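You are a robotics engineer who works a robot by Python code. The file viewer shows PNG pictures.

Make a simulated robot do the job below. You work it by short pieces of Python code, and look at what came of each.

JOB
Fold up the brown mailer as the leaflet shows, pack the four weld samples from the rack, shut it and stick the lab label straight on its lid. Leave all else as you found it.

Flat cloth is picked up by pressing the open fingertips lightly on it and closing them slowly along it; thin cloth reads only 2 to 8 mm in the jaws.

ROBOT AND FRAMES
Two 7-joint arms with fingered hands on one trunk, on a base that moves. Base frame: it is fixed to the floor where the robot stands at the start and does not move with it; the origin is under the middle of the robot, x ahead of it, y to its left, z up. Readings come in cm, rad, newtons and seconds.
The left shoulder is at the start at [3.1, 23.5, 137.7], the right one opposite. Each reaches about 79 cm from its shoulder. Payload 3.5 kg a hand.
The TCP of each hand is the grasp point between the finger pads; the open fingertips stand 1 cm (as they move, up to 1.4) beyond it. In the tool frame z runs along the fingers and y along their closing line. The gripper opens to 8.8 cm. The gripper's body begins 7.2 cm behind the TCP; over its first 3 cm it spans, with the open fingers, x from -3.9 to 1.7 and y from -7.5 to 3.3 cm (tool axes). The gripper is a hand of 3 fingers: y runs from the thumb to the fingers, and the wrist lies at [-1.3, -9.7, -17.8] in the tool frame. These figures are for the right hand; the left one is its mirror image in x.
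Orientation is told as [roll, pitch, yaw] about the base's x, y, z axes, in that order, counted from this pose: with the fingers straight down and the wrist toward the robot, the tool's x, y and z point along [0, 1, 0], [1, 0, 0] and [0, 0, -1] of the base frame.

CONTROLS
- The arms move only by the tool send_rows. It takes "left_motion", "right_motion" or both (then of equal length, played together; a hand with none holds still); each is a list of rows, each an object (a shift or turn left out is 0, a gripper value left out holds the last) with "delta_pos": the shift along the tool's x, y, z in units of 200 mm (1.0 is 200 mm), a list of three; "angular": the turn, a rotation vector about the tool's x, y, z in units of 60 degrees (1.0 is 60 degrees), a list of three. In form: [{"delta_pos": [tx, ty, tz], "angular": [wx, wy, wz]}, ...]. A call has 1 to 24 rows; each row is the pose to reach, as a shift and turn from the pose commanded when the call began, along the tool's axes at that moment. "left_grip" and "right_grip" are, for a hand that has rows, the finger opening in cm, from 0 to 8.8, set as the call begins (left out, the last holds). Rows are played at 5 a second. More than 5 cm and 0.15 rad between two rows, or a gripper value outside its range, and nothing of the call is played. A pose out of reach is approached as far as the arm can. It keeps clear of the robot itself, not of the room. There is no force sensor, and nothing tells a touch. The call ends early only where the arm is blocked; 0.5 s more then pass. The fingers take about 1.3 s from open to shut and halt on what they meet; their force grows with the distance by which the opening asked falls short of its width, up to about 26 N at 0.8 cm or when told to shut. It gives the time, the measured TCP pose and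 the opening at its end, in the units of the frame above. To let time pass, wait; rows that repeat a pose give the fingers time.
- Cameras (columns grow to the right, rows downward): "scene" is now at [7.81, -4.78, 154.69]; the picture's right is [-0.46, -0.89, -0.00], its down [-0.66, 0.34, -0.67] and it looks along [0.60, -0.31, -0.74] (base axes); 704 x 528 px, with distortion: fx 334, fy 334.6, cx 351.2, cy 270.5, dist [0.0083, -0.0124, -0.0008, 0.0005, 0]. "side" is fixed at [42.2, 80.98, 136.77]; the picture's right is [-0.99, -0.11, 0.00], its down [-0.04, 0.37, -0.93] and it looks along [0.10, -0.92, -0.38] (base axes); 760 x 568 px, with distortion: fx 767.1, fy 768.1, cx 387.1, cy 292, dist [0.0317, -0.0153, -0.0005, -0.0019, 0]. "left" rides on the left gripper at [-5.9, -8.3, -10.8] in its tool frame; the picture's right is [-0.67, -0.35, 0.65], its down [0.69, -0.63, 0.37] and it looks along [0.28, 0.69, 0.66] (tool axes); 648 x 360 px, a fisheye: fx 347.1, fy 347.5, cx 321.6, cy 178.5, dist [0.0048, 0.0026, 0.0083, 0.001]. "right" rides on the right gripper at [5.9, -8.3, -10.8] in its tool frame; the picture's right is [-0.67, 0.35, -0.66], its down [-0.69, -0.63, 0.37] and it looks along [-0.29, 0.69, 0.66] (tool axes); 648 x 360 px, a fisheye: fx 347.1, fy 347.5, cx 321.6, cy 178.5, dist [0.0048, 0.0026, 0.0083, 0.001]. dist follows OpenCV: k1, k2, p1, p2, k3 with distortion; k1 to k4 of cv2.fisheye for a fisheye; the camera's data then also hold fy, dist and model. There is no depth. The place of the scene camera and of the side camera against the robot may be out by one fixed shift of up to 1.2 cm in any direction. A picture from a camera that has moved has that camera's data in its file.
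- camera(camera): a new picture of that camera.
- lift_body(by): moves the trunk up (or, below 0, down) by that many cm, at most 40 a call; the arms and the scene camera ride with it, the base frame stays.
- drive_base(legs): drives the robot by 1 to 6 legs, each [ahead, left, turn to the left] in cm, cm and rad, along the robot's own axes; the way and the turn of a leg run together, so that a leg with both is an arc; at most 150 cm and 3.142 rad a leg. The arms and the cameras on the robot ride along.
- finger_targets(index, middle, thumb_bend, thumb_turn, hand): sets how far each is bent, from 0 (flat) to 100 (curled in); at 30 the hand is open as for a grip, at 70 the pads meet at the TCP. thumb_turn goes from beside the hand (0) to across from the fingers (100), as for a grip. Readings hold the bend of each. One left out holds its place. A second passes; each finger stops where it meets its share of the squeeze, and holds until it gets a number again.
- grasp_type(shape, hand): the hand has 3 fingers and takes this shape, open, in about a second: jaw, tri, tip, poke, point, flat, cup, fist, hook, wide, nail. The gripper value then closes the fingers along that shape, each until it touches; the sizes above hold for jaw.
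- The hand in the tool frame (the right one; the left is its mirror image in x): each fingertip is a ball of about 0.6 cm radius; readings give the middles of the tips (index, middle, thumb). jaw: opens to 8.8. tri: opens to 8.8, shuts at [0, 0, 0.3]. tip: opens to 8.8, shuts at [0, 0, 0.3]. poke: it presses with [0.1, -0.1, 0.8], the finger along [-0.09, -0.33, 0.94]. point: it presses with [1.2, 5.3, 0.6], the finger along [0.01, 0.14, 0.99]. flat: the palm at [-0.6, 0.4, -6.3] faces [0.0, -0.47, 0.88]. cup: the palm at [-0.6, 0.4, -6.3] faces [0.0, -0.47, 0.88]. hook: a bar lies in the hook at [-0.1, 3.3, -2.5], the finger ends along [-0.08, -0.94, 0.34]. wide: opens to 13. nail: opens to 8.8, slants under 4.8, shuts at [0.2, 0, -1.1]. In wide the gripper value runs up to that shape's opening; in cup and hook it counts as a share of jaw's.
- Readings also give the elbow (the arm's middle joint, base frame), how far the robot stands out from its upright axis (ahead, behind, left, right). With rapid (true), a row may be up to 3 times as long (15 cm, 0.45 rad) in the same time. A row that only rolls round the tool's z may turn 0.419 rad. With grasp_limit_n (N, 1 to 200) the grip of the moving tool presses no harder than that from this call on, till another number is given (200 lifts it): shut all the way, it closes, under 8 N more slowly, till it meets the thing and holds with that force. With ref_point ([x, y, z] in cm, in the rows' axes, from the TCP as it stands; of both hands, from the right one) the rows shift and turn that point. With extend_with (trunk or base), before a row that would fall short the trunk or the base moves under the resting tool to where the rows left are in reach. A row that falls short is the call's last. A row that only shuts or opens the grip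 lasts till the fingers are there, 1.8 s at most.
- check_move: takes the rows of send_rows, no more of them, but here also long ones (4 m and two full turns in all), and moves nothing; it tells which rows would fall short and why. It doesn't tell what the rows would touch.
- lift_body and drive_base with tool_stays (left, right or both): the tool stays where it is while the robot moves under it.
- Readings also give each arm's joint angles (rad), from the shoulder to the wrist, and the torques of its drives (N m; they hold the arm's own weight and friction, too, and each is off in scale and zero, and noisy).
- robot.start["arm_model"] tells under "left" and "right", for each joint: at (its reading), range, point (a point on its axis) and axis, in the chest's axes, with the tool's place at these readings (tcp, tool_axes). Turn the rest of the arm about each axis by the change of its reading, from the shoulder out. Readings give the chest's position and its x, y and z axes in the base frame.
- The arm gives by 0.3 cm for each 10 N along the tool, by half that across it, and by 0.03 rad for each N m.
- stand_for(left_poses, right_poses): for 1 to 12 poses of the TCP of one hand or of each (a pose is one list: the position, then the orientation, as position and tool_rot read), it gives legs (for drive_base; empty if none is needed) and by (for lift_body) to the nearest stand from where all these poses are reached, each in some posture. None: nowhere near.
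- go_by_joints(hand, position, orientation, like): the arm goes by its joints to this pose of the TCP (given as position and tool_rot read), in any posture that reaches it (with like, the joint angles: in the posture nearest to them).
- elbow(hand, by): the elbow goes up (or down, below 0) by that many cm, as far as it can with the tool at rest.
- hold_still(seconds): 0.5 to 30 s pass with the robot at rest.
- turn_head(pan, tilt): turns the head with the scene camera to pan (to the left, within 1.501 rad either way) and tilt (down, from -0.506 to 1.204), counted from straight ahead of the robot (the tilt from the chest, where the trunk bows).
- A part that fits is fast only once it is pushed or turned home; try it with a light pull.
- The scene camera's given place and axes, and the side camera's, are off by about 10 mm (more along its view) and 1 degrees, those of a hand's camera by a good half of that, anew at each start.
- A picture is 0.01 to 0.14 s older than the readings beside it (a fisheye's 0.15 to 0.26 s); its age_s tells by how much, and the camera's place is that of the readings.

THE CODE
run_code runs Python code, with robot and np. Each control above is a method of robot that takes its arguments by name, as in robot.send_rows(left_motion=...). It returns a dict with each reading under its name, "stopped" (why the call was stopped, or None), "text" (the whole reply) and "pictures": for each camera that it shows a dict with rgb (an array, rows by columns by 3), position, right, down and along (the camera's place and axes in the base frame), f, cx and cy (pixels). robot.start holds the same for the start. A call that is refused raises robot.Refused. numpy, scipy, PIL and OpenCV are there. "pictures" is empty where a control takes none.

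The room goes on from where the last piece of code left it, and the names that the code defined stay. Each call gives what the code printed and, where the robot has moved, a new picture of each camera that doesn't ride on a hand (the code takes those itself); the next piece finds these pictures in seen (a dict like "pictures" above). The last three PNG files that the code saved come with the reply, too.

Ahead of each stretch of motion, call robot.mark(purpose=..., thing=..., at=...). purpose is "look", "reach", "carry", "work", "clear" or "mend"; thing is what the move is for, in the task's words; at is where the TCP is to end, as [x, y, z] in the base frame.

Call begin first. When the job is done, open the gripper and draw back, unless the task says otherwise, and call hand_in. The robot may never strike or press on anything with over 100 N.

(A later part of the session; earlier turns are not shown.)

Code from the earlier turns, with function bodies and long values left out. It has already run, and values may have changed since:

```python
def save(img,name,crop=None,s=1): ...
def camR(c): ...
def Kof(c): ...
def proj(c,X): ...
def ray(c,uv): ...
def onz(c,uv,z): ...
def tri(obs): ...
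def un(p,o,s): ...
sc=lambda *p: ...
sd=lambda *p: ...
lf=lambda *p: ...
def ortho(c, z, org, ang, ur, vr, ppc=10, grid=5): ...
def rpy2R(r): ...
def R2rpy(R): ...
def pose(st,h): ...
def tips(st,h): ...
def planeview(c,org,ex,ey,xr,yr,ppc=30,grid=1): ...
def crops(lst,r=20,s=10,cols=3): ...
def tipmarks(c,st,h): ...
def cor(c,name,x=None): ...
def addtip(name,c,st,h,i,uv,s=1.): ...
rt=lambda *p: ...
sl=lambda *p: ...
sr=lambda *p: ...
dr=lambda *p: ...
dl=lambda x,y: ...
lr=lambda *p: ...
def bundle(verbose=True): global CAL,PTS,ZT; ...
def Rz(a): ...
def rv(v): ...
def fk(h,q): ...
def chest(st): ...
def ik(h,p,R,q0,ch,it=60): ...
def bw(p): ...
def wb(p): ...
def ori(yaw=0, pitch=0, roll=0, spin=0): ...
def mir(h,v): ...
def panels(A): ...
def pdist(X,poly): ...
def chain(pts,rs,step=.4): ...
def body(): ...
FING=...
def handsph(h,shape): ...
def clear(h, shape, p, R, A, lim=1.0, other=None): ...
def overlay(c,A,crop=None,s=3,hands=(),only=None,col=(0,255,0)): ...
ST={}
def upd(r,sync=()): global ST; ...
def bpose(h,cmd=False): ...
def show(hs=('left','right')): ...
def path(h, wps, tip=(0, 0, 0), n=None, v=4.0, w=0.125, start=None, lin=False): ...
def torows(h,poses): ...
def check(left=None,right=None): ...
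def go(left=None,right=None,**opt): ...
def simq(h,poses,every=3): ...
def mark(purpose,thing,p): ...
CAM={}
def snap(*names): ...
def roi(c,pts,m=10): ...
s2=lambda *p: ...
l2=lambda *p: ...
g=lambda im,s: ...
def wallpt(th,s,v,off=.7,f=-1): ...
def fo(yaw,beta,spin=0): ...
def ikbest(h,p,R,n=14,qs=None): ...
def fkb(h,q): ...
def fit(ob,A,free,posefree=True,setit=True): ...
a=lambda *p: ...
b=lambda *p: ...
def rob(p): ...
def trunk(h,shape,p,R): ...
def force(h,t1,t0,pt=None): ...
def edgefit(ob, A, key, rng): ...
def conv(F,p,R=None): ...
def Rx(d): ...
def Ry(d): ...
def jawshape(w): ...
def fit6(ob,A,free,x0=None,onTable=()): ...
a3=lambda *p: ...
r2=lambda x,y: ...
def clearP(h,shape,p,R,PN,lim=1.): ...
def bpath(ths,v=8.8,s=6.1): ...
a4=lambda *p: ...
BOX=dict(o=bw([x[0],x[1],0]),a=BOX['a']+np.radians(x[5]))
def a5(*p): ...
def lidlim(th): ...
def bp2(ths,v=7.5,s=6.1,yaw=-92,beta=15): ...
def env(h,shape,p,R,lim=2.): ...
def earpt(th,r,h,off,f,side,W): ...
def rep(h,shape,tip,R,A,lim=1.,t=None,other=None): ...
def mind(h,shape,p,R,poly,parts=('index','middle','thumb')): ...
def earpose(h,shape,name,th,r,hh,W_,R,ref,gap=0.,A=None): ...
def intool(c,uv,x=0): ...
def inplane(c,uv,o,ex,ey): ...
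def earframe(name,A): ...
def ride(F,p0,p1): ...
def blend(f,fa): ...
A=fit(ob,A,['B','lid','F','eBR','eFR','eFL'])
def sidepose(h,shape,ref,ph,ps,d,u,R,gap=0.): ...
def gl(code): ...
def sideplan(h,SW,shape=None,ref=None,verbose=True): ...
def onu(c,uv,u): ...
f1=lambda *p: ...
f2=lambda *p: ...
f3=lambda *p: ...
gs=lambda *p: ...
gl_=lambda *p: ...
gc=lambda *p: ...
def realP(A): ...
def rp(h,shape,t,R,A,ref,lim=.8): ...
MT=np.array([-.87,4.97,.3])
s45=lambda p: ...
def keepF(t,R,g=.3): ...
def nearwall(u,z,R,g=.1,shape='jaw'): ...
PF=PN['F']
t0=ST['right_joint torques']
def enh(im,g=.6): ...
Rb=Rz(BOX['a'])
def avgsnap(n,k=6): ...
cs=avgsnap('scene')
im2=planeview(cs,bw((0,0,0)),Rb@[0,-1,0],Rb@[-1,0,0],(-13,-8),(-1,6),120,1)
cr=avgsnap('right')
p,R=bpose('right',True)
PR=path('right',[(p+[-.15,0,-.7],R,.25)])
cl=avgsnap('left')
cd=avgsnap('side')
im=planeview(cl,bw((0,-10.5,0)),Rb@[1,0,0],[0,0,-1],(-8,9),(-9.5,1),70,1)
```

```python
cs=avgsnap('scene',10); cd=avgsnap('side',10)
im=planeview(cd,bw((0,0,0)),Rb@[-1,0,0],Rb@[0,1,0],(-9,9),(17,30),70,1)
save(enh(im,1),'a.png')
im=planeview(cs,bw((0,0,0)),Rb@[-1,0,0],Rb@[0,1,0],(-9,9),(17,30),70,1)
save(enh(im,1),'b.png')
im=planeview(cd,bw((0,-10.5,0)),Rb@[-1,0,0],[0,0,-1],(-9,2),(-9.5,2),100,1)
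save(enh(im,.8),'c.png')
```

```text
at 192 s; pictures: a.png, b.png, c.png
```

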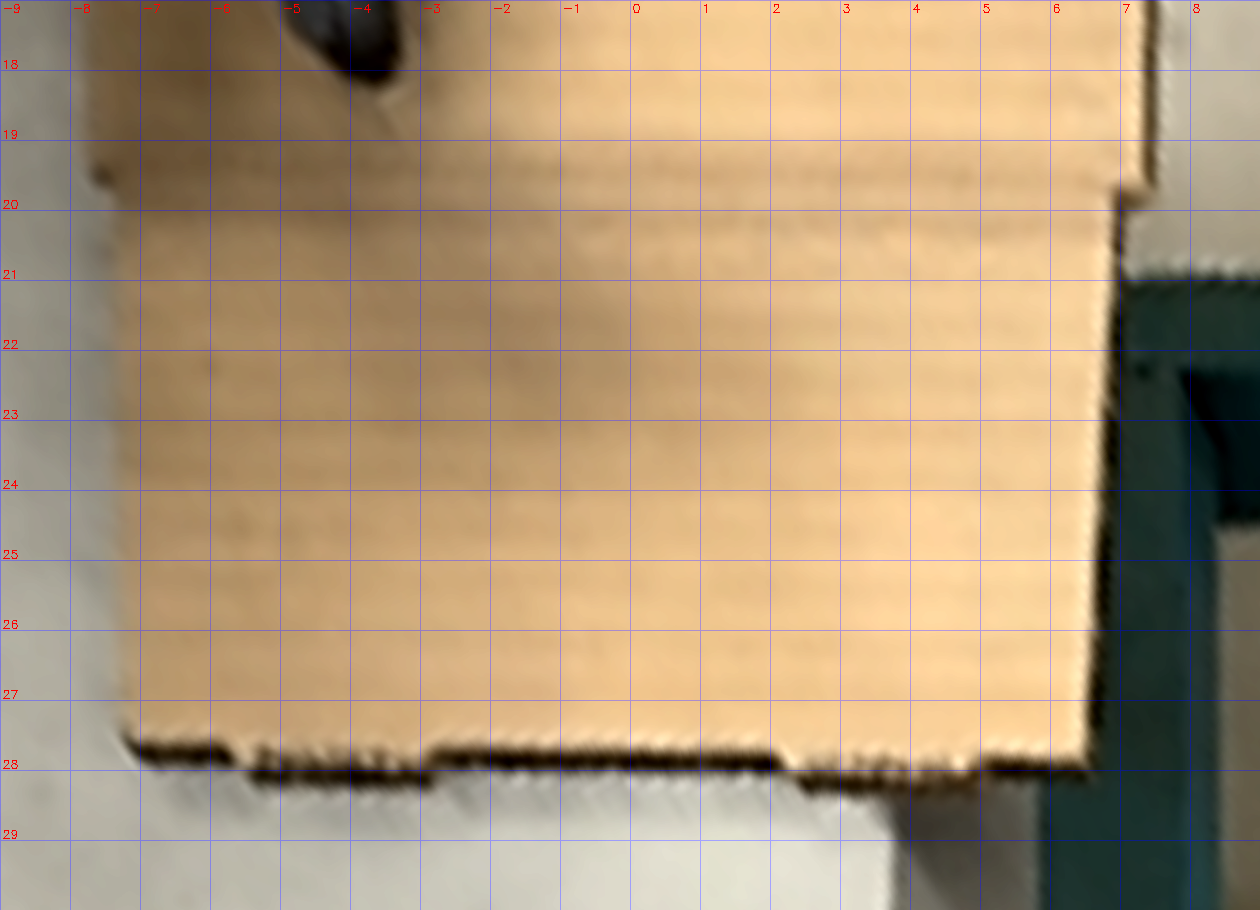

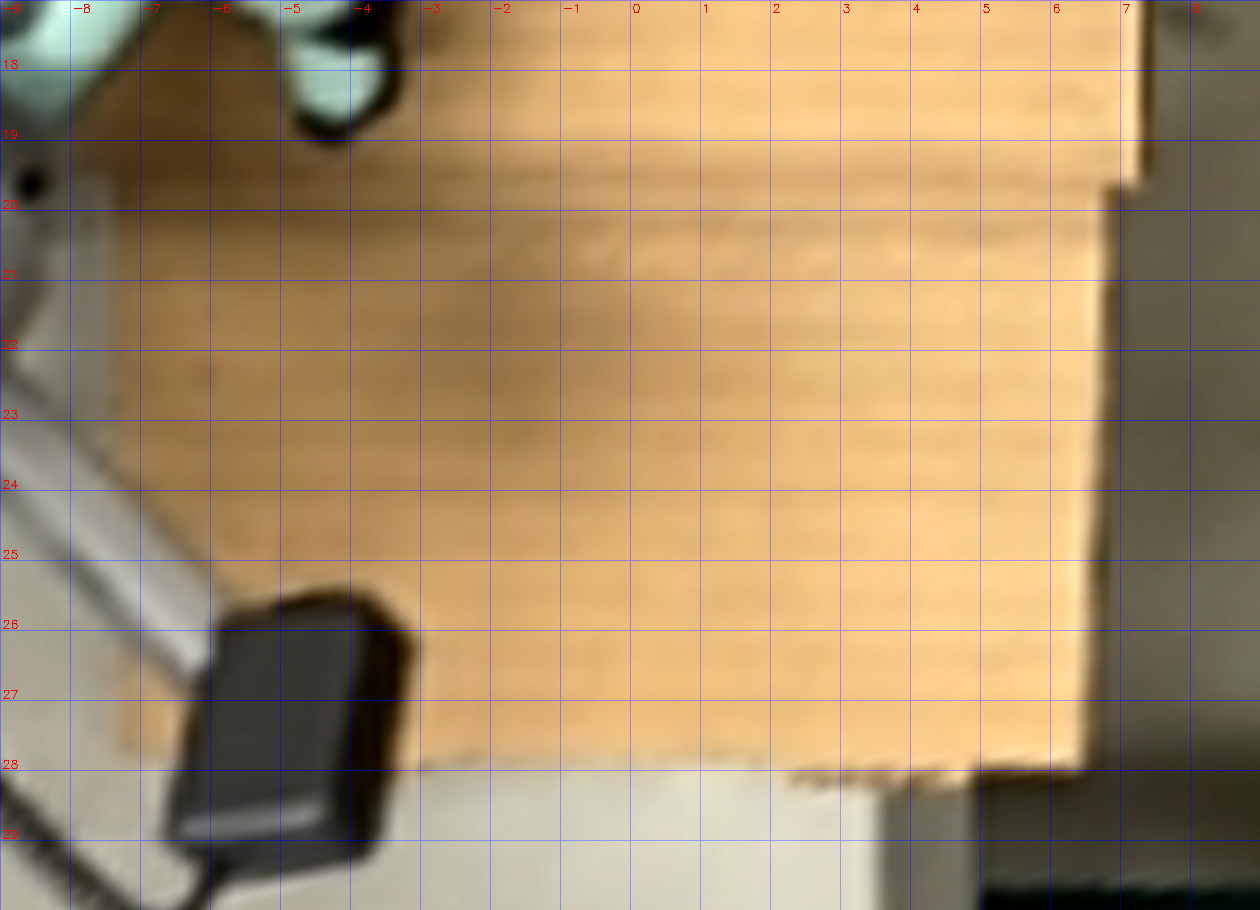

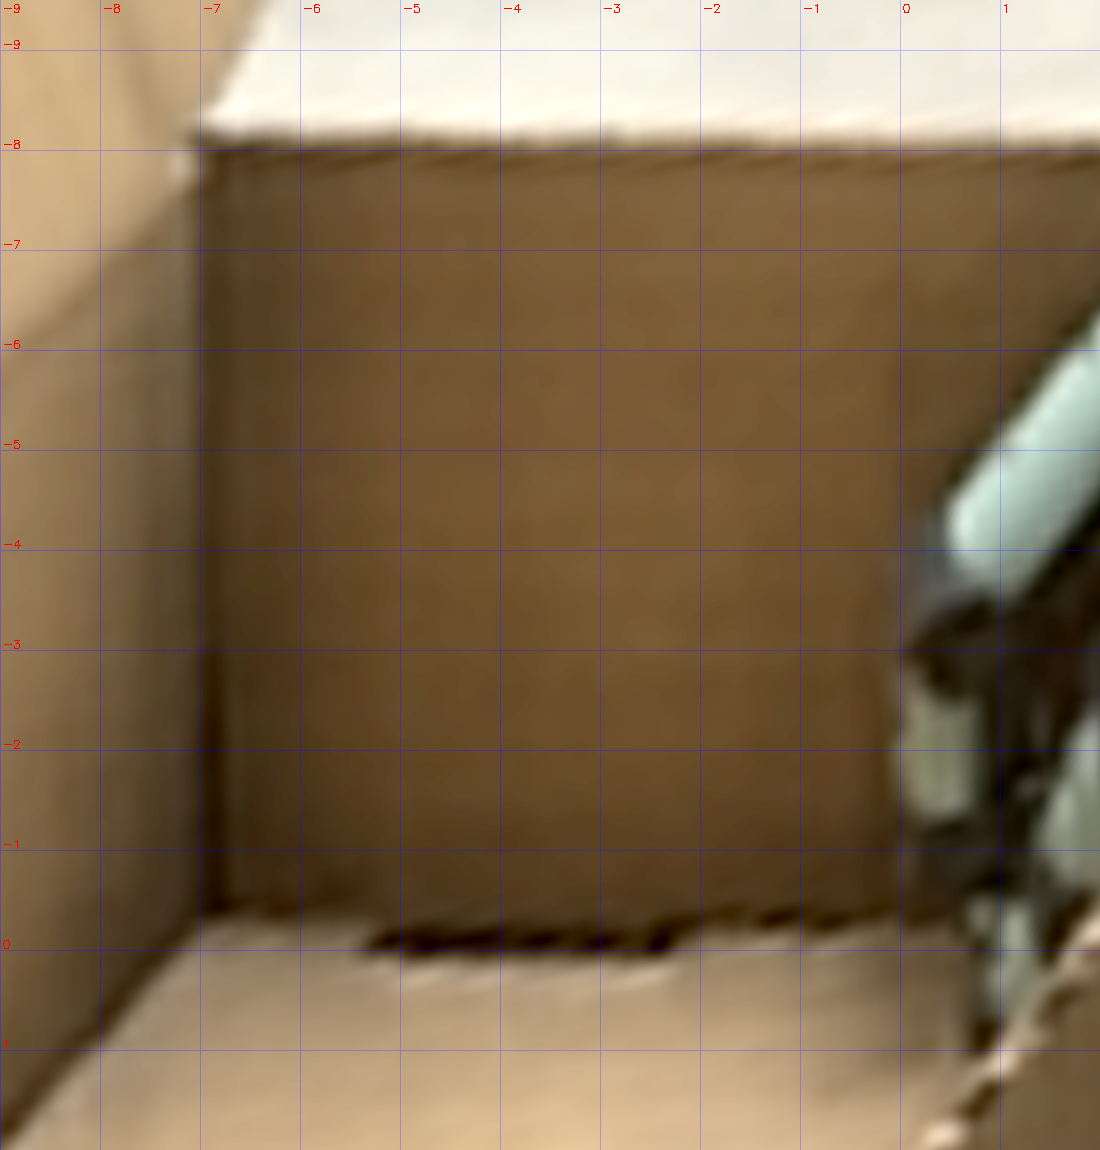

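```python
def fshape(bi,bm,bt=30):
    n='f%d_%d_%d'%(bi,bm,bt); jawshape(0); o=FING['jaw']; s=FING['jaw0']
    f=lambda k,b:[tuple(np.array(p)+(np.array(q)-np.array(p))*(b-30)/40) for p,q in zip(o[k],s[k])]
    FING[n]=dict(index=f('index',bi),middle=f('middle',bm),thumb=f('thumb',bt)); return n
def dense(S,k=6):
    return S
PALM=np.array([[x,-3.6+5.8*t,-9.7+2.8*t,1.2-.2*t] for x in np.linspace(-1.3,.9,12) for t in np.linspace(0,1,60)])
VR,ZR=-10.55,8.0
def solve(yaw,pit,rol,vp):
    # palm point (-.6,.4,-6.3) over v=vp; drop till the palm meets the rim's inner edge; slide in u till the thumb meets F
    R=ori(yaw,pit,rol); p=np.array([-5.,vp,9.5])-R@[-.6,.4,-6.3]
    for it in range(60):
        X=p+PALM[:,:3]@R.T; d=np.hypot(X[:,1]-VR,X[:,2]-ZR)-PALM[:,3]+np.maximum(0,-7.1-X[:,0]); i=d.argmin(); p[2]-=d[i]*.7
        p[0]+=np.clip(mind('right','jaw',p,R,PF,('thumb',))-.25,-.3,.3)
    tilt=np.degrees(np.arctan2(X[i,1]-VR,X[i,2]-ZR)); out=[]
    for k in ('middle','index'):
        for b in range(30,86):
            t=p+R@np.array(FING[fshape(b,b)][k][-1])
            if t[1]<-9.97: break
        S=handsph('right',fshape(b,b))[k]; Y=p+S[:,:3]@R.T; m=(Y[:,2]>4)&(Y[:,2]<8.3)
        out.append('%s b%d u%.1f z%.1f prox %.1f'%(k,b,t[0],t[2],(Y[m,1]-S[m,3]+10.5).min()))
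    th=p+R@[.48,-2.75,-6.2]
    return p,R,'tcp %s tilt %.0f at %s u %.1f | %s | thumb %s palmF %.1f %s'%(p.round(1),tilt,PALM[i,:2].round(1),X[i,0],' '.join(out),th.round(1),mind('right','jaw',p,R,PF,('palm',)),env('right','jaw',p,R,2))
for a in [(27,3,-14,-10.3),(40,0,0,-10.7),(40,-10,0,-10.7),(40,-15,-3,-10.7),(45,-10,0,-10.6),(45,-15,0,-10.8),(35,-15,-5,-10.7),(30,-20,-6,-10.6),(35,-20,-6,-10.9),(50,-10,0,-10.4)]:
    print(a,solve(*a)[2])
```

```text
(27, 3, -14, -10.3) tcp [ -6.  -11.5   1.9] tilt 37 at [-1.3  2.2] u -3.9 | middle b30 u-1.2 z1.6 prox 0.0 index b53 u-4.0 z1.4 prox 1.0 | thumb [ -9.1 -10.8   7.9] palmF 0.6 ['cam-trunk 1.5']
(40, 0, 0, -10.7) tcp [ -6.2 -10.5   2. ] tilt 28 at [-1.3  2.2] u -3.7 | middle b59 u-4.3 z1.7 prox 0.1 index b74 u-6.4 z1.7 prox 1.1 | thumb [ -8.7 -11.9   8.2] palmF 1.1 []
(40, -10, 0, -10.7) tcp [-5.8 -9.8  1.7] tilt 23 at [-1.3  2.2] u -4.2 | middle b69 u-4.7 z1.6 prox 0.0 index b85 u-6.9 z1.2 prox 1.2 | thumb [ -9.  -11.9   7.4] palmF 0.6 ['cam-trunk 2.5']
(40, -15, -3, -10.7) tcp [-5.3 -9.7  1.7] tilt 12 at [-1.3  2. ] u -4.6 | middle b71 u-4.3 z1.5 prox 0.1 index b85 u-6.3 z1.0 prox 1.3 | thumb [ -9.1 -11.8   6.9] palmF 0.3 ['cam-trunk 2.0']
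(45, -10, 0, -10.6) tcp [-5.9 -9.7  1.7] tilt 19 at [-1.3  1.8] u -4.6 | middle b72 u-5.0 z1.4 prox 0.3 index b85 u-7.0 z1.1 prox 1.4 | thumb [ -9.  -12.    7.3] palmF 0.5 []
(45, -15, 0, -10.8) tcp [-5.5 -9.5  1.7] tilt 13 at [-1.3  2. ] u -4.5 | middle b75 u-4.8 z1.4 prox 0.2 index b85 u-6.5 z1.1 prox 1.4 | thumb [ -8.9 -12.2   7. ] palmF 0.5 []
(35, -15, -5, -10.7) tcp [-5.1 -9.9  1.7] tilt 13 at [-1.3  2.2] u -4.5 | middle b65 u-3.6 z1.7 prox -0.1 index b84 u-6.0 z1.1 prox 1.1 | thumb [ -9.2 -11.5   6.9] palmF 0.3 ['cam-trunk 1.3']
(30, -20, -6, -10.6) tcp [-4.6 -9.8  1.7] tilt 8 at [-1.3  2.2] u -4.6 | middle b66 u-3.2 z1.8 prox -0.3 index b85 u-5.5 z0.9 prox 1.2 | thumb [ -9.2 -11.1   6.5] palmF 0.1 ['wrist-trunk 2.5', 'cam-trunk 0.8']
(35, -20, -6, -10.9) tcp [-4.6 -9.9  1.7] tilt 8 at [-1.1  2.2] u -4.7 | middle b65 u-3.2 z1.9 prox -0.3 index b85 u-5.6 z1.0 prox 1.0 | thumb [ -9.1 -11.7   6.5] palmF 0.1 ['cam-trunk 1.3']
(50, -10, 0, -10.4) tcp [-6.2 -9.5  1.6] tilt 19 at [-1.3  1.4] u -5.1 | middle b76 u-5.5 z1.3 prox 0.7 index b85 u-7.2 z1.0 prox 1.6 | thumb [ -9.  -12.1   7.2] palmF 0.3 []
at 192 s; pictures: none, as the robot has not moved
```

```python
pT,RT,txt=solve(50,-12,0,-10.55); print(txt)
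def keepT(p,R,g=.25):
    p=np.array(p,float)
    for i in range(25): p[0]+=np.clip(mind('right','jaw',p,R,PF,('thumb',))-g,-.3,.3)
    return p
p0,R0c=bpose('right',True)
W=[(keepT((-6,-11.4,2.2),ori(29,2,-12)),ori(29,2,-12),.7),(keepT((-6,-10.7,2.6),ori(39,-5,-6)),ori(39,-5,-6),.8),(keepT(pT+[0,0,.65],RT),RT,.8)]
PR=path('right',W)
PN=realP({**A,'F':90,'oR':90,'iR':180})
for p,R in PR: print(p.round(1),(p+R@MT).round(1),(p+R@[.48,-2.75,-6.2]).round(1),[s for s in clearP('right','jaw',p,R,PN,.6) if 'eBR' not in s and 'eFR' not in s],env('right','jaw',p,R,2.5))
check(right=PR)
```

```text
tcp [-5.9 -9.5  1.6] tilt 13 at [-1.3  1.5] u -5.0 | middle b76 u-5.3 z1.3 prox 0.6 index b85 u-6.9 z1.1 prox 1.5 | thumb [ -8.9 -12.2   7.1] palmF 0.4 []
[ -6.4 -11.8   1.2] [ -1.5 -10.3   0.9] [ -9.4 -11.3   7.3] ['palm-F -0.1', 'palm-oR -0.1', 'palm-rR -0.5', 'palm-iR -0.5', 'index-base 0.1', 'middle-base 0.3', 'middle-oR 0.2', 'middle-rR -0.4', 'middle-iR -0.4', 'thumb-F 0.3', 'thumb-oR 0.4'] ['cam-trunk 1.2']
[ -6.1 -11.6   1.8] [ -1.3 -10.    1.5] [ -9.2 -11.2   7.9] ['palm-F 0.5', 'palm-oR 0.4', 'palm-rR 0.1', 'palm-iR 0.1', 'middle-oR 0.5', 'middle-rR -0.1', 'middle-iR -0.1', 'thumb-F 0.3', 'thumb-oR 0.4'] ['cam-trunk 1.5']
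[ -5.8 -11.4   2.2] [-1.  -9.7  2. ] [ -8.9 -11.1   8.3] ['palm-rR 0.5', 'palm-iR 0.5', 'middle-rR 0.2', 'middle-iR 0.2', 'thumb-F 0.3', 'thumb-oR 0.3'] ['cam-trunk 1.7']
[ -5.4 -11.1   2.5] [-0.8 -9.   2.5] [ -8.6 -11.6   8.5] ['middle-rR 0.5', 'middle-iR 0.5', 'thumb-F 0.2', 'thumb-oR 0.2', 'thumb-rR 0.5'] ['cam-trunk 2.2']
[ -5.2 -10.6   2.6] [-0.8 -8.1  2.9] [ -8.4 -11.9   8.4] ['thumb-F 0.3', 'thumb-oR 0.2', 'thumb-rR 0.5'] ['cam-trunk 2.7']
[ -5.3 -10.1   2.5] [-1.1 -7.2  3. ] [ -8.4 -12.1   8.2] ['thumb-F 0.3', 'thumb-oR 0.2', 'thumb-rR 0.5'] []
[-5.6 -9.5  2.3] [-1.8 -6.2  3. ] [ -8.5 -12.2   7.8] ['thumb-F 0.3', 'thumb-oR 0.2', 'thumb-rR 0.4'] []
check n=7: every row is in reach
right fingertips at the last pose, as now bent (base frame): [[38.8, -26.5, 83.5], [39.4, -27.8, 83.4], [30.3, -31.3, 81.5]]
at 192 s; pictures: scene, side
```

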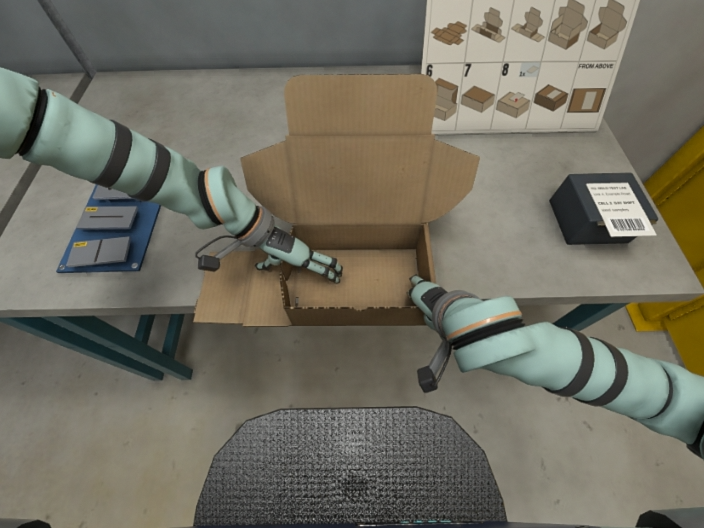

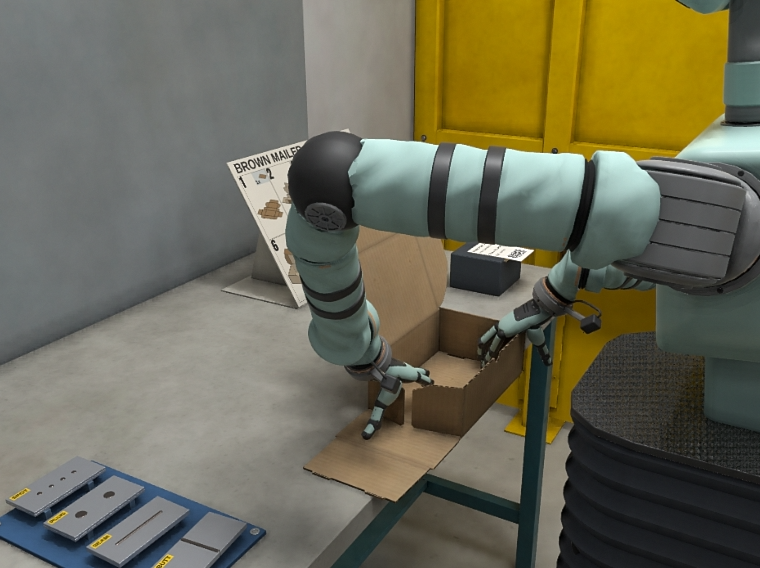

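```python
mark('mend','brown mailer: palm over the right rim',PR[-1][0])
go(right=PR,grasp_limit_n=12)
show(); print(ST['right_joint torques']); cl=avgsnap('left',3); cd=avgsnap('side',3); snap('scene')
save(CAM['scene']['rgb'],'a.png',(230,150,500,340),4.5)
save(enh(cd['rgb'][285:385,430:570],.8),'b.png',None,9)
im=planeview(cl,bw((0,-10.5,0)),Rb@[1,0,0],[0,0,-1],(-8,9),(-9.5,1),70,1)
save(enh(im),'c.png')
```

```text
left wide tcp [ 2.17 10.86 -0.63] err [-0.18 -0.16  0.82] 0.020 w 12.92 bend [13.0, 16.0, 0.0, 100.0]
   tips [[0.42, 3.99, 0.73], [1.86, 3.82, 0.64], [3.19, 17.89, 0.57]] tool [[-0.52, 7.09, -1.24], [0.93, 7.0, -1.14], [-0.21, -7.08, -1.33]] 
   q [1.721, 0.752, -2.248, 1.686, -0.134, 0.394, 1.127] elbow [-4.55 35.09 40.07]
right jaw tcp [-5.45 -9.41  2.45] err [0.15 0.05 0.19] 0.004 w 8.76 bend [30.0, 29.0, 30.0, 97.0]
   tips [[-2.66, -5.37, 3.23], [-1.46, -6.12, 3.25], [-8.65, -13.2, 1.31]] tool [[0.48, 4.94, 0.26], [-0.92, 5.14, 0.28], [0.0, -5.09, 0.08]] 
   q [0.393, 1.037, -0.887, 2.36, 0.674, -0.911, 0.742] elbow [-24.99 -46.2   20.08]
[3.98, 4.94, 3.06, 2.88, -0.02, 0.21, 0.07]
at 194 s; pictures: scene, side, a.png, b.png, c.png
```

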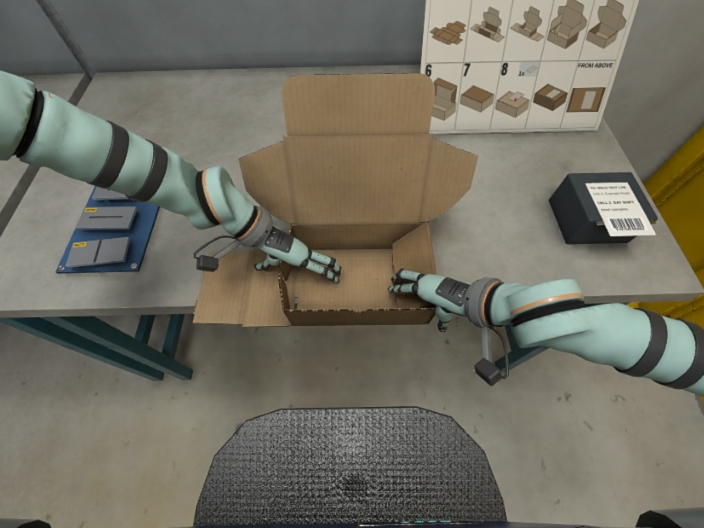

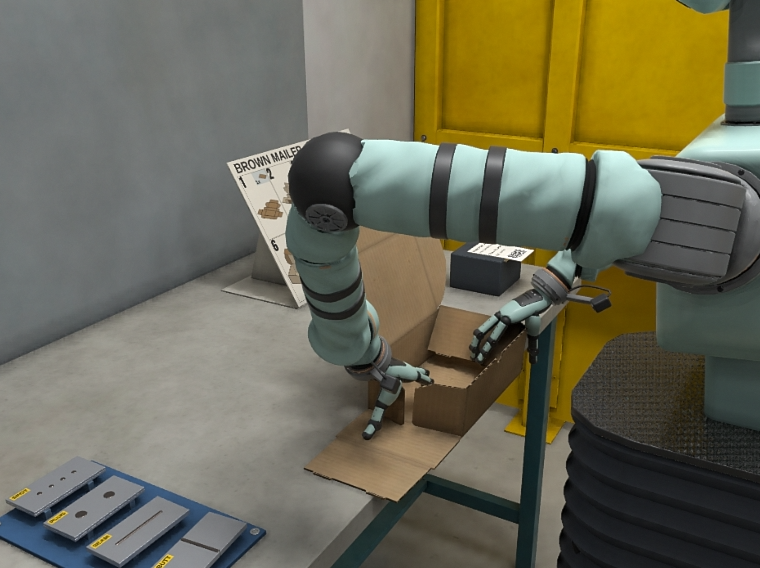

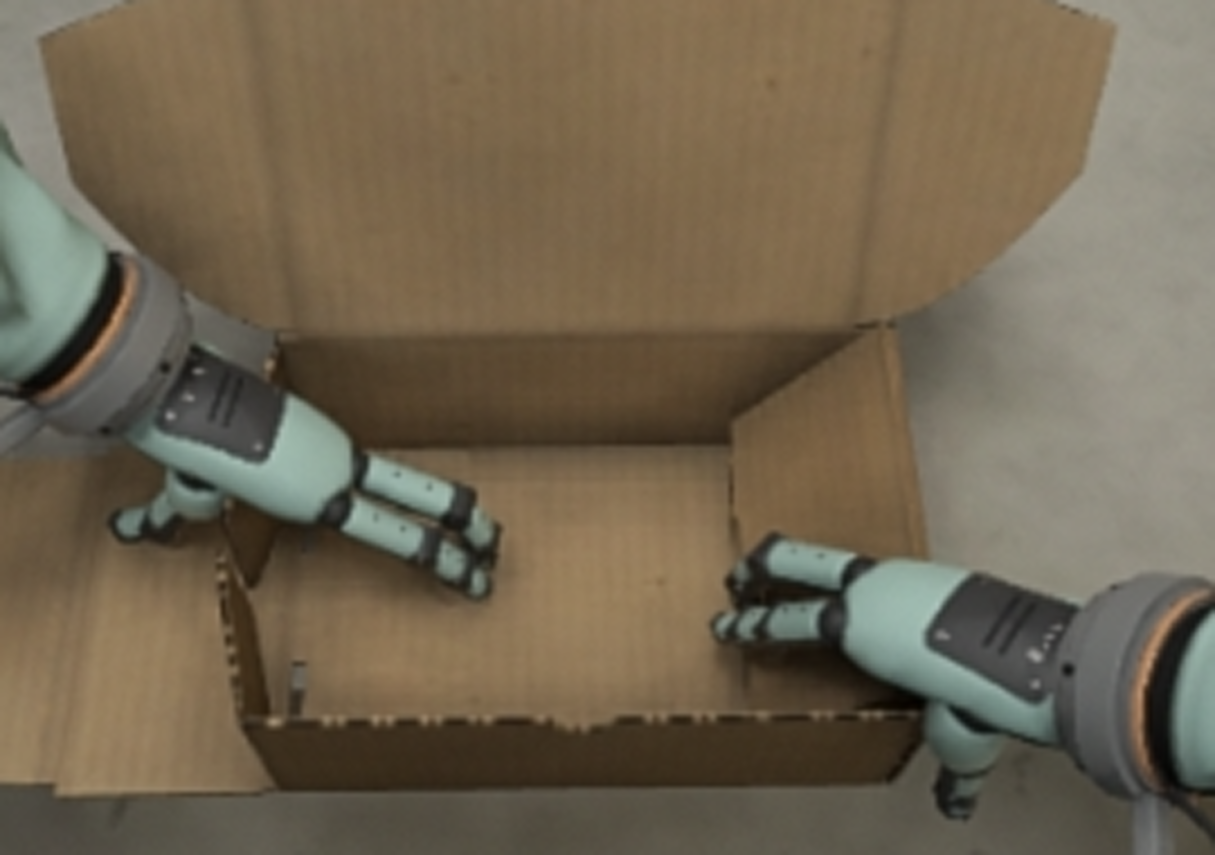

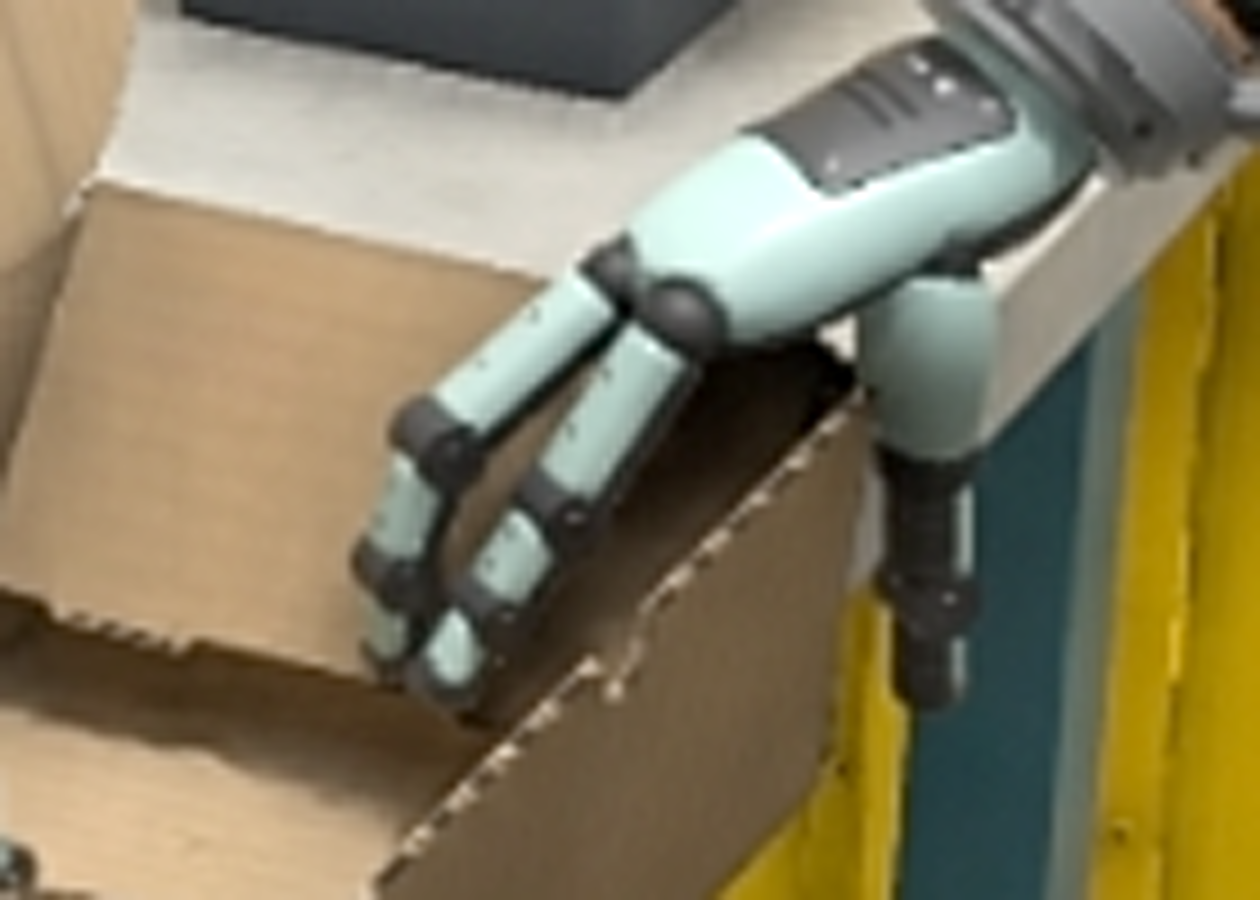

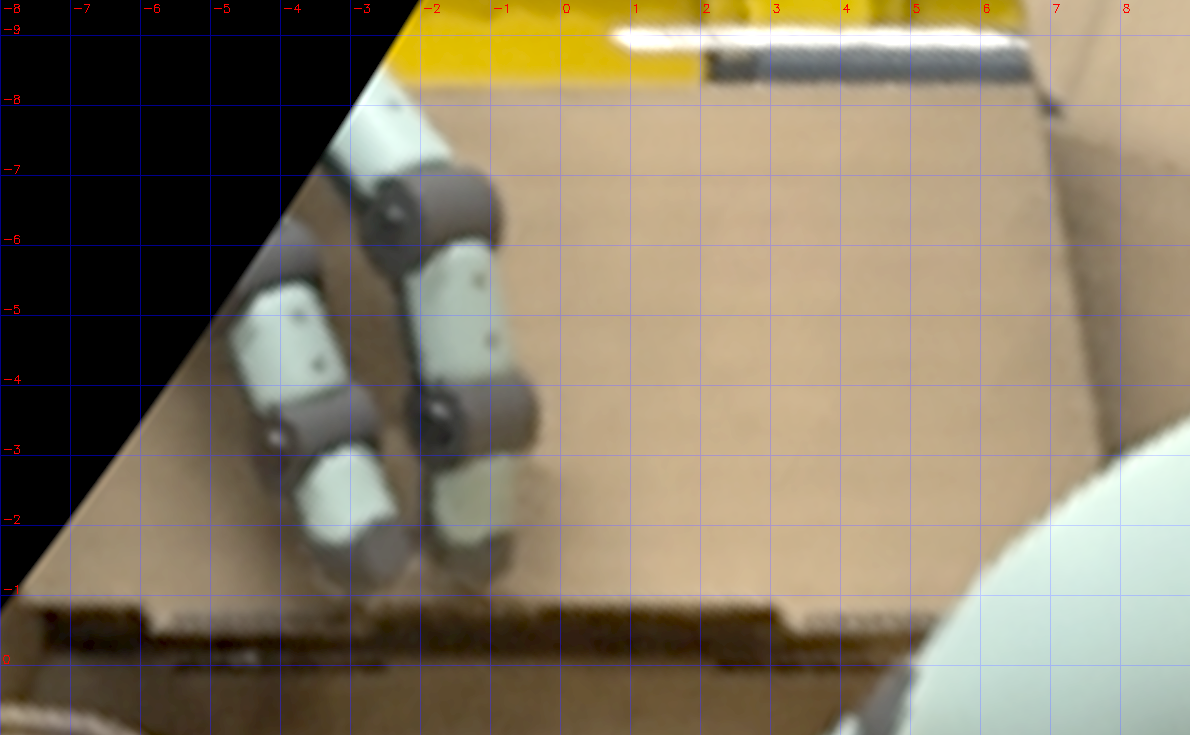

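```python
t0=ST['right_joint torques']
mark('work','brown mailer: right inner wall out against the ears',PR[-1][0])
r=robot.finger_targets(middle=80,hand='right'); upd(r); print('click' in r['text'].lower())
def look3():
    global cl,cd
    cl=avgsnap('left',4); cd=avgsnap('side',4); snap('scene')
    save(CAM['scene']['rgb'],'a.png',(230,150,500,340),4.5)
    save(enh(cd['rgb'][285:385,430:570],.8),'b.png',None,9)
    save(enh(planeview(cl,bw((0,-10.5,0)),Rb@[1,0,0],[0,0,-1],(-8,9),(-9.5,1),70,1)),'c.png')
show(); print(force('right',ST['right_joint torques'],t0)); look3()
```

```text
False
left wide tcp [ 2.16 10.88 -0.66] err [-0.19 -0.13  0.79] 0.017 w 13.0 bend [13.0, 16.0, 0.0, 100.0]
   tips [[0.42, 4.01, 0.67], [1.87, 3.85, 0.58], [3.41, 17.95, 0.49]] tool [[-0.52, 7.09, -1.24], [0.93, 7.0, -1.14], [0.03, -7.16, -1.24]] 
   q [1.724, 0.749, -2.251, 1.686, -0.133, 0.391, 1.133] elbow [-4.37 34.67 39.9 ]
right fingers tcp [-5.45 -9.36  2.44] err [0.15 0.1  0.18] 0.004 w 8.48 bend [30.0, 47.0, 33.0, 97.0]
   tips [[-2.66, -5.32, 3.22], [-2.58, -7.68, 2.68], [-8.65, -13.15, 1.3]] tool [[0.48, 4.94, 0.26], [-1.11, 3.11, 0.42], [0.0, -5.09, 0.08]] 
   q [0.393, 1.037, -0.888, 2.36, 0.675, -0.909, 0.742] elbow [-24.99 -46.2   20.08]
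[ 0.58  0.04 -0.27]
at 196 s; pictures: scene, side, a.png, b.png, c.png
```

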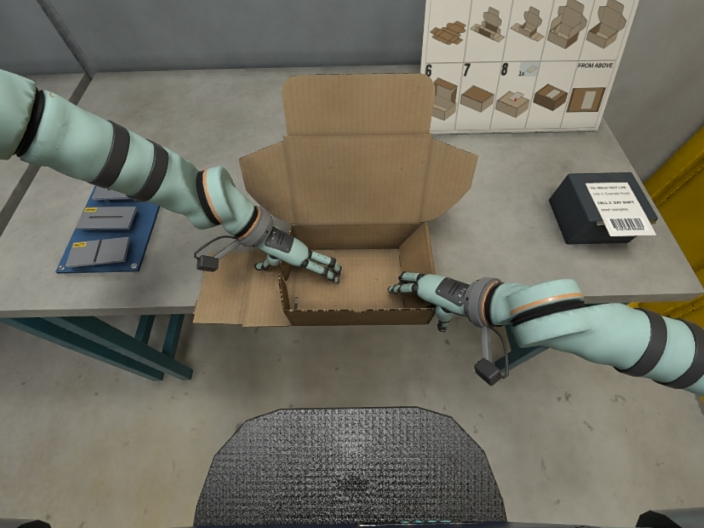

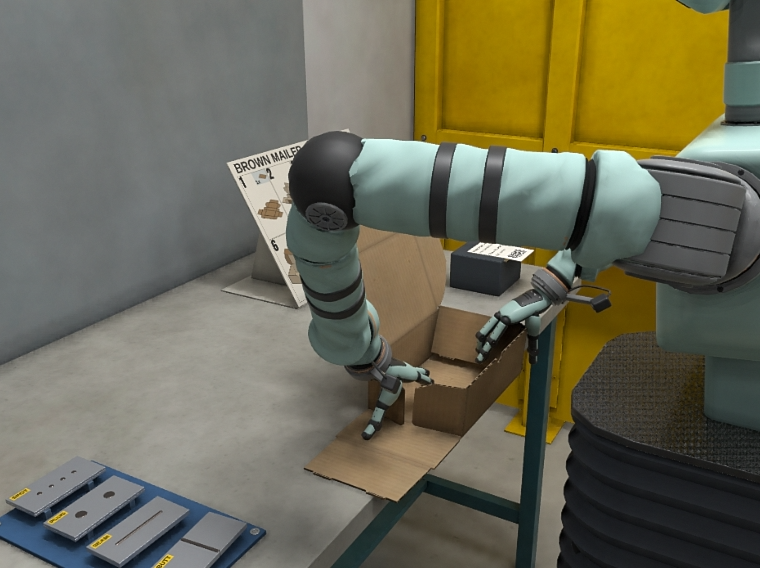

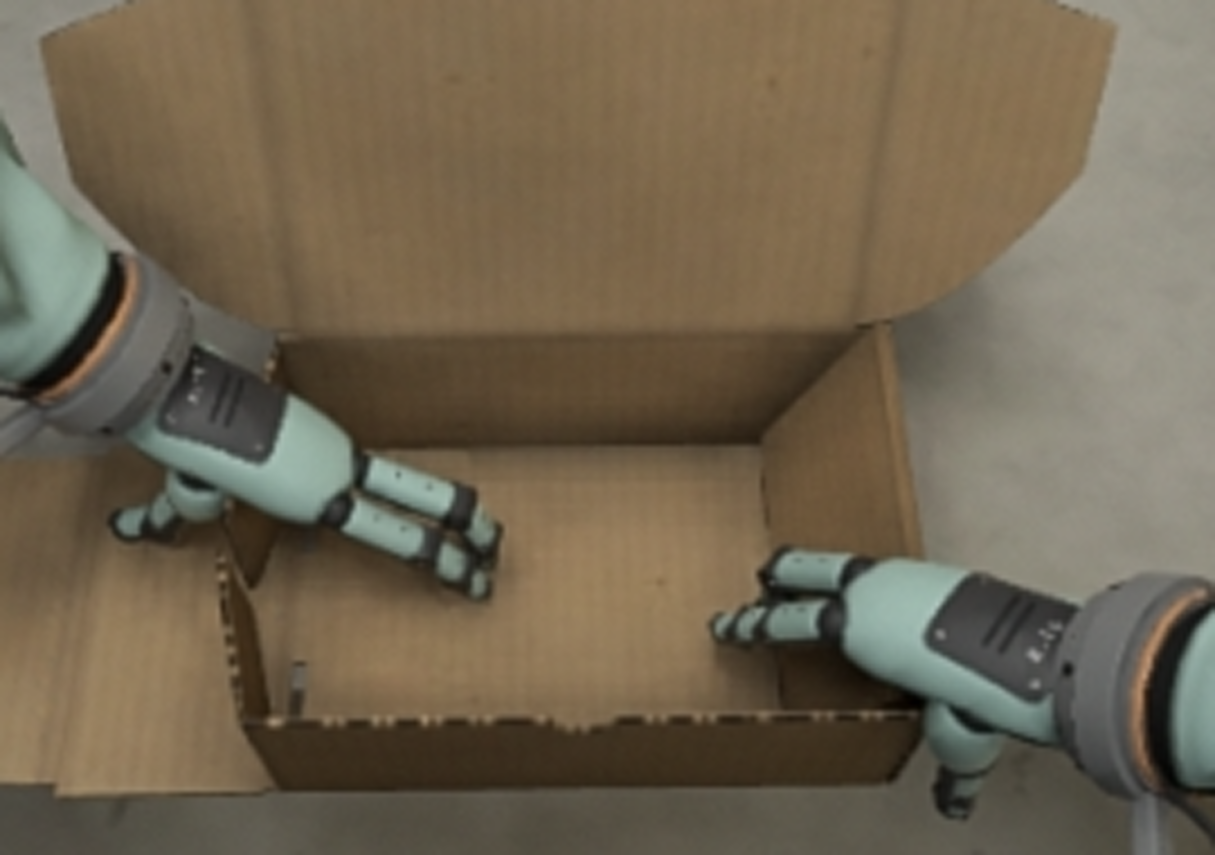

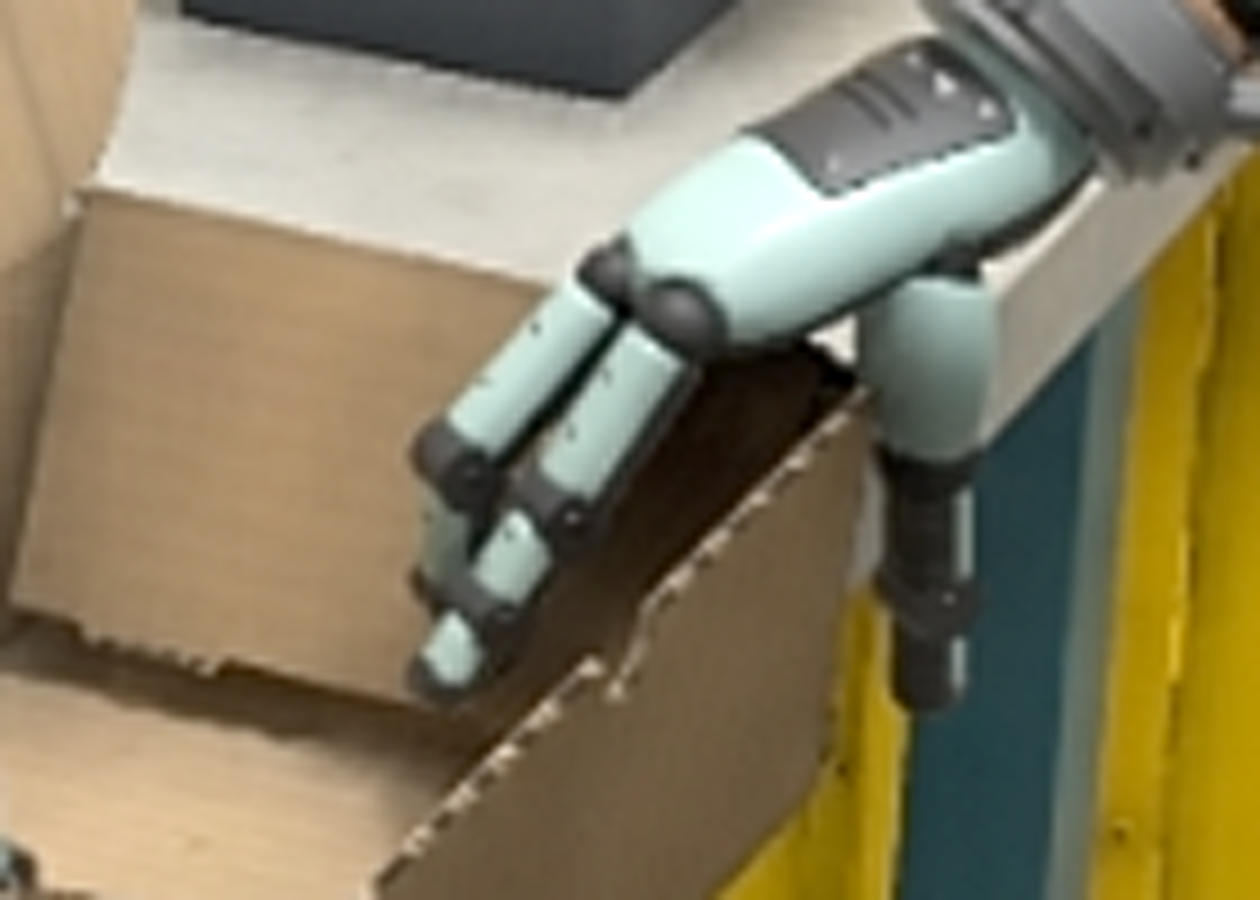

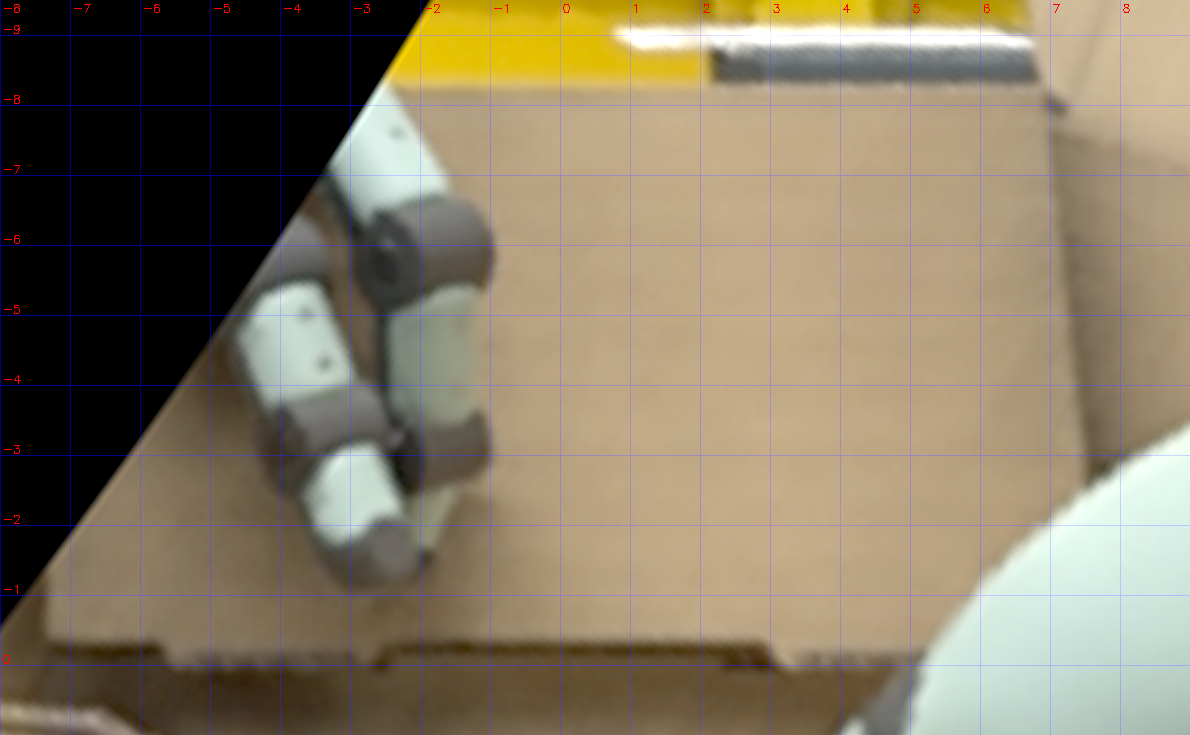

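```python
r=robot.camera(camera='right'); print({k:r[k] for k in r if k in('clock','right_bend','right_fingertips','right_shape')}, list(r.keys())[:12]); print(ST['clock'])
print(ST['text'][-900:])
```

```text
{} ['stopped', 'text', 'taken', 'pictures']
195.6
-1.14], [0.03, -7.16, -1.24]]
left_joint angles: [1.724, 0.749, -2.251, 1.686, -0.133, 0.391, 1.133]
left_joint torques: [5.83, 2.71, -1.87, -1.21, -0.81, -0.85, -0.08]
left_elbow: [53.32, 10.87, 120.22]
right_position: [34.77, -29.08, 82.76]
right_tool_rot: [0.001, -0.21, 0.459]
right_gripper_width: 8.48
right_shape: fingers
right_bend: [30.0, 47.0, 33.0, 97.0]
right_fingertips: [[0.48, 4.94, 0.26], [-1.11, 3.11, 0.42], [0.0, -5.09, 0.08]]
right_joint angles: [0.393, 1.037, -0.888, 2.36, 0.675, -0.909, 0.742]
right_joint torques: [3.84, 4.82, 2.96, 3.12, -0.01, 0.08, 0.04]
right_elbow: [2.16, -55.07, 100.4]
trunk travel left (down, up): [-24.2, 21.3]
robot x, y, heading: [7.91, -5.54, -0.405]
stands out: [49.8, 24.2, 40.4, 55.0]
chest position: [8.38, -5.87, 116.59]
chest axes: [[0.9127, -0.3904, -0.1205], [0.3933, 0.9194, 0.0006], [0.1106, -0.0479, 0.9927]]
head pan, tilt: [0.0, 0.951]
at 196 s; pictures: none, as the robot has not moved
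```

```python
r=robot.hold_still(seconds=2); upd(r); print('click' in r['text'].lower())
show(('right',)); print(force('right',ST['right_joint torques'],t0))
```

```text
False
right fingers tcp [-5.49 -9.3   2.38] err [0.11 0.16 0.12] 0.004 w 8.48 bend [30.0, 48.0, 33.0, 97.0]
   tips [[-2.7, -5.26, 3.16], [-2.77, -7.74, 2.67], [-8.59, -13.04, 1.29]] tool [[0.48, 4.94, 0.26], [-1.07, 2.94, 0.33], [-0.05, -4.98, 0.05]] 
   q [0.393, 1.037, -0.888, 2.36, 0.675, -0.909, 0.742] elbow [-24.99 -46.2   20.08]
[-0.18 -1.02  0.44]
at 198 s; pictures: scene, side
```

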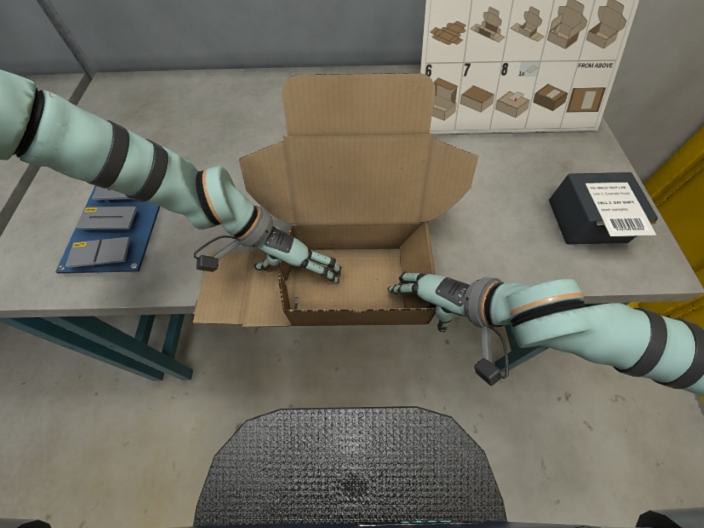

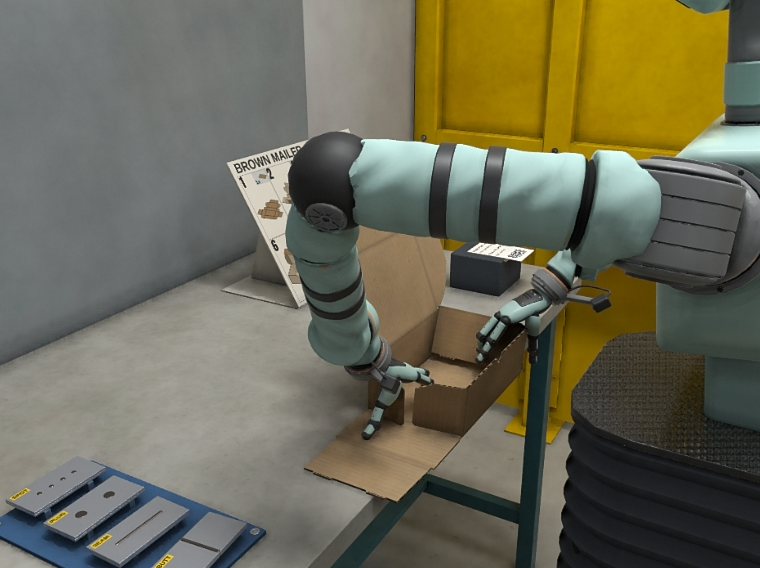

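```python
for i in range(2):
    b0=ST['right_bend'][1]
    r=robot.finger_targets(middle=82,hand='right'); upd(r); print('click' in r['text'].lower())
    show(('right',)); print(force('right',ST['right_joint torques'],t0))
    p,R=bpose('right'); tip=p+R@np.array(ST['right_fingertips'][1])
    if tip[1]<-9.7 or ST['right_bend'][1]-b0<5: break
look3()
```

```text
False
right fingers tcp [-5.49 -9.3   2.38] err [0.11 0.16 0.12] 0.004 w 8.48 bend [30.0, 52.0, 34.0, 97.0]
   tips [[-2.7, -5.26, 3.16], [-3.05, -7.96, 2.51], [-8.59, -13.04, 1.29]] tool [[0.48, 4.94, 0.26], [-1.0, 2.57, 0.41], [-0.05, -4.98, 0.05]] 
   q [0.393, 1.037, -0.887, 2.36, 0.675, -0.909, 0.742] elbow [-24.99 -46.2   20.08]
[ 0.76  0.12 -0.21]
at 199 s; pictures: scene, side, a.png, b.png, c.png
```

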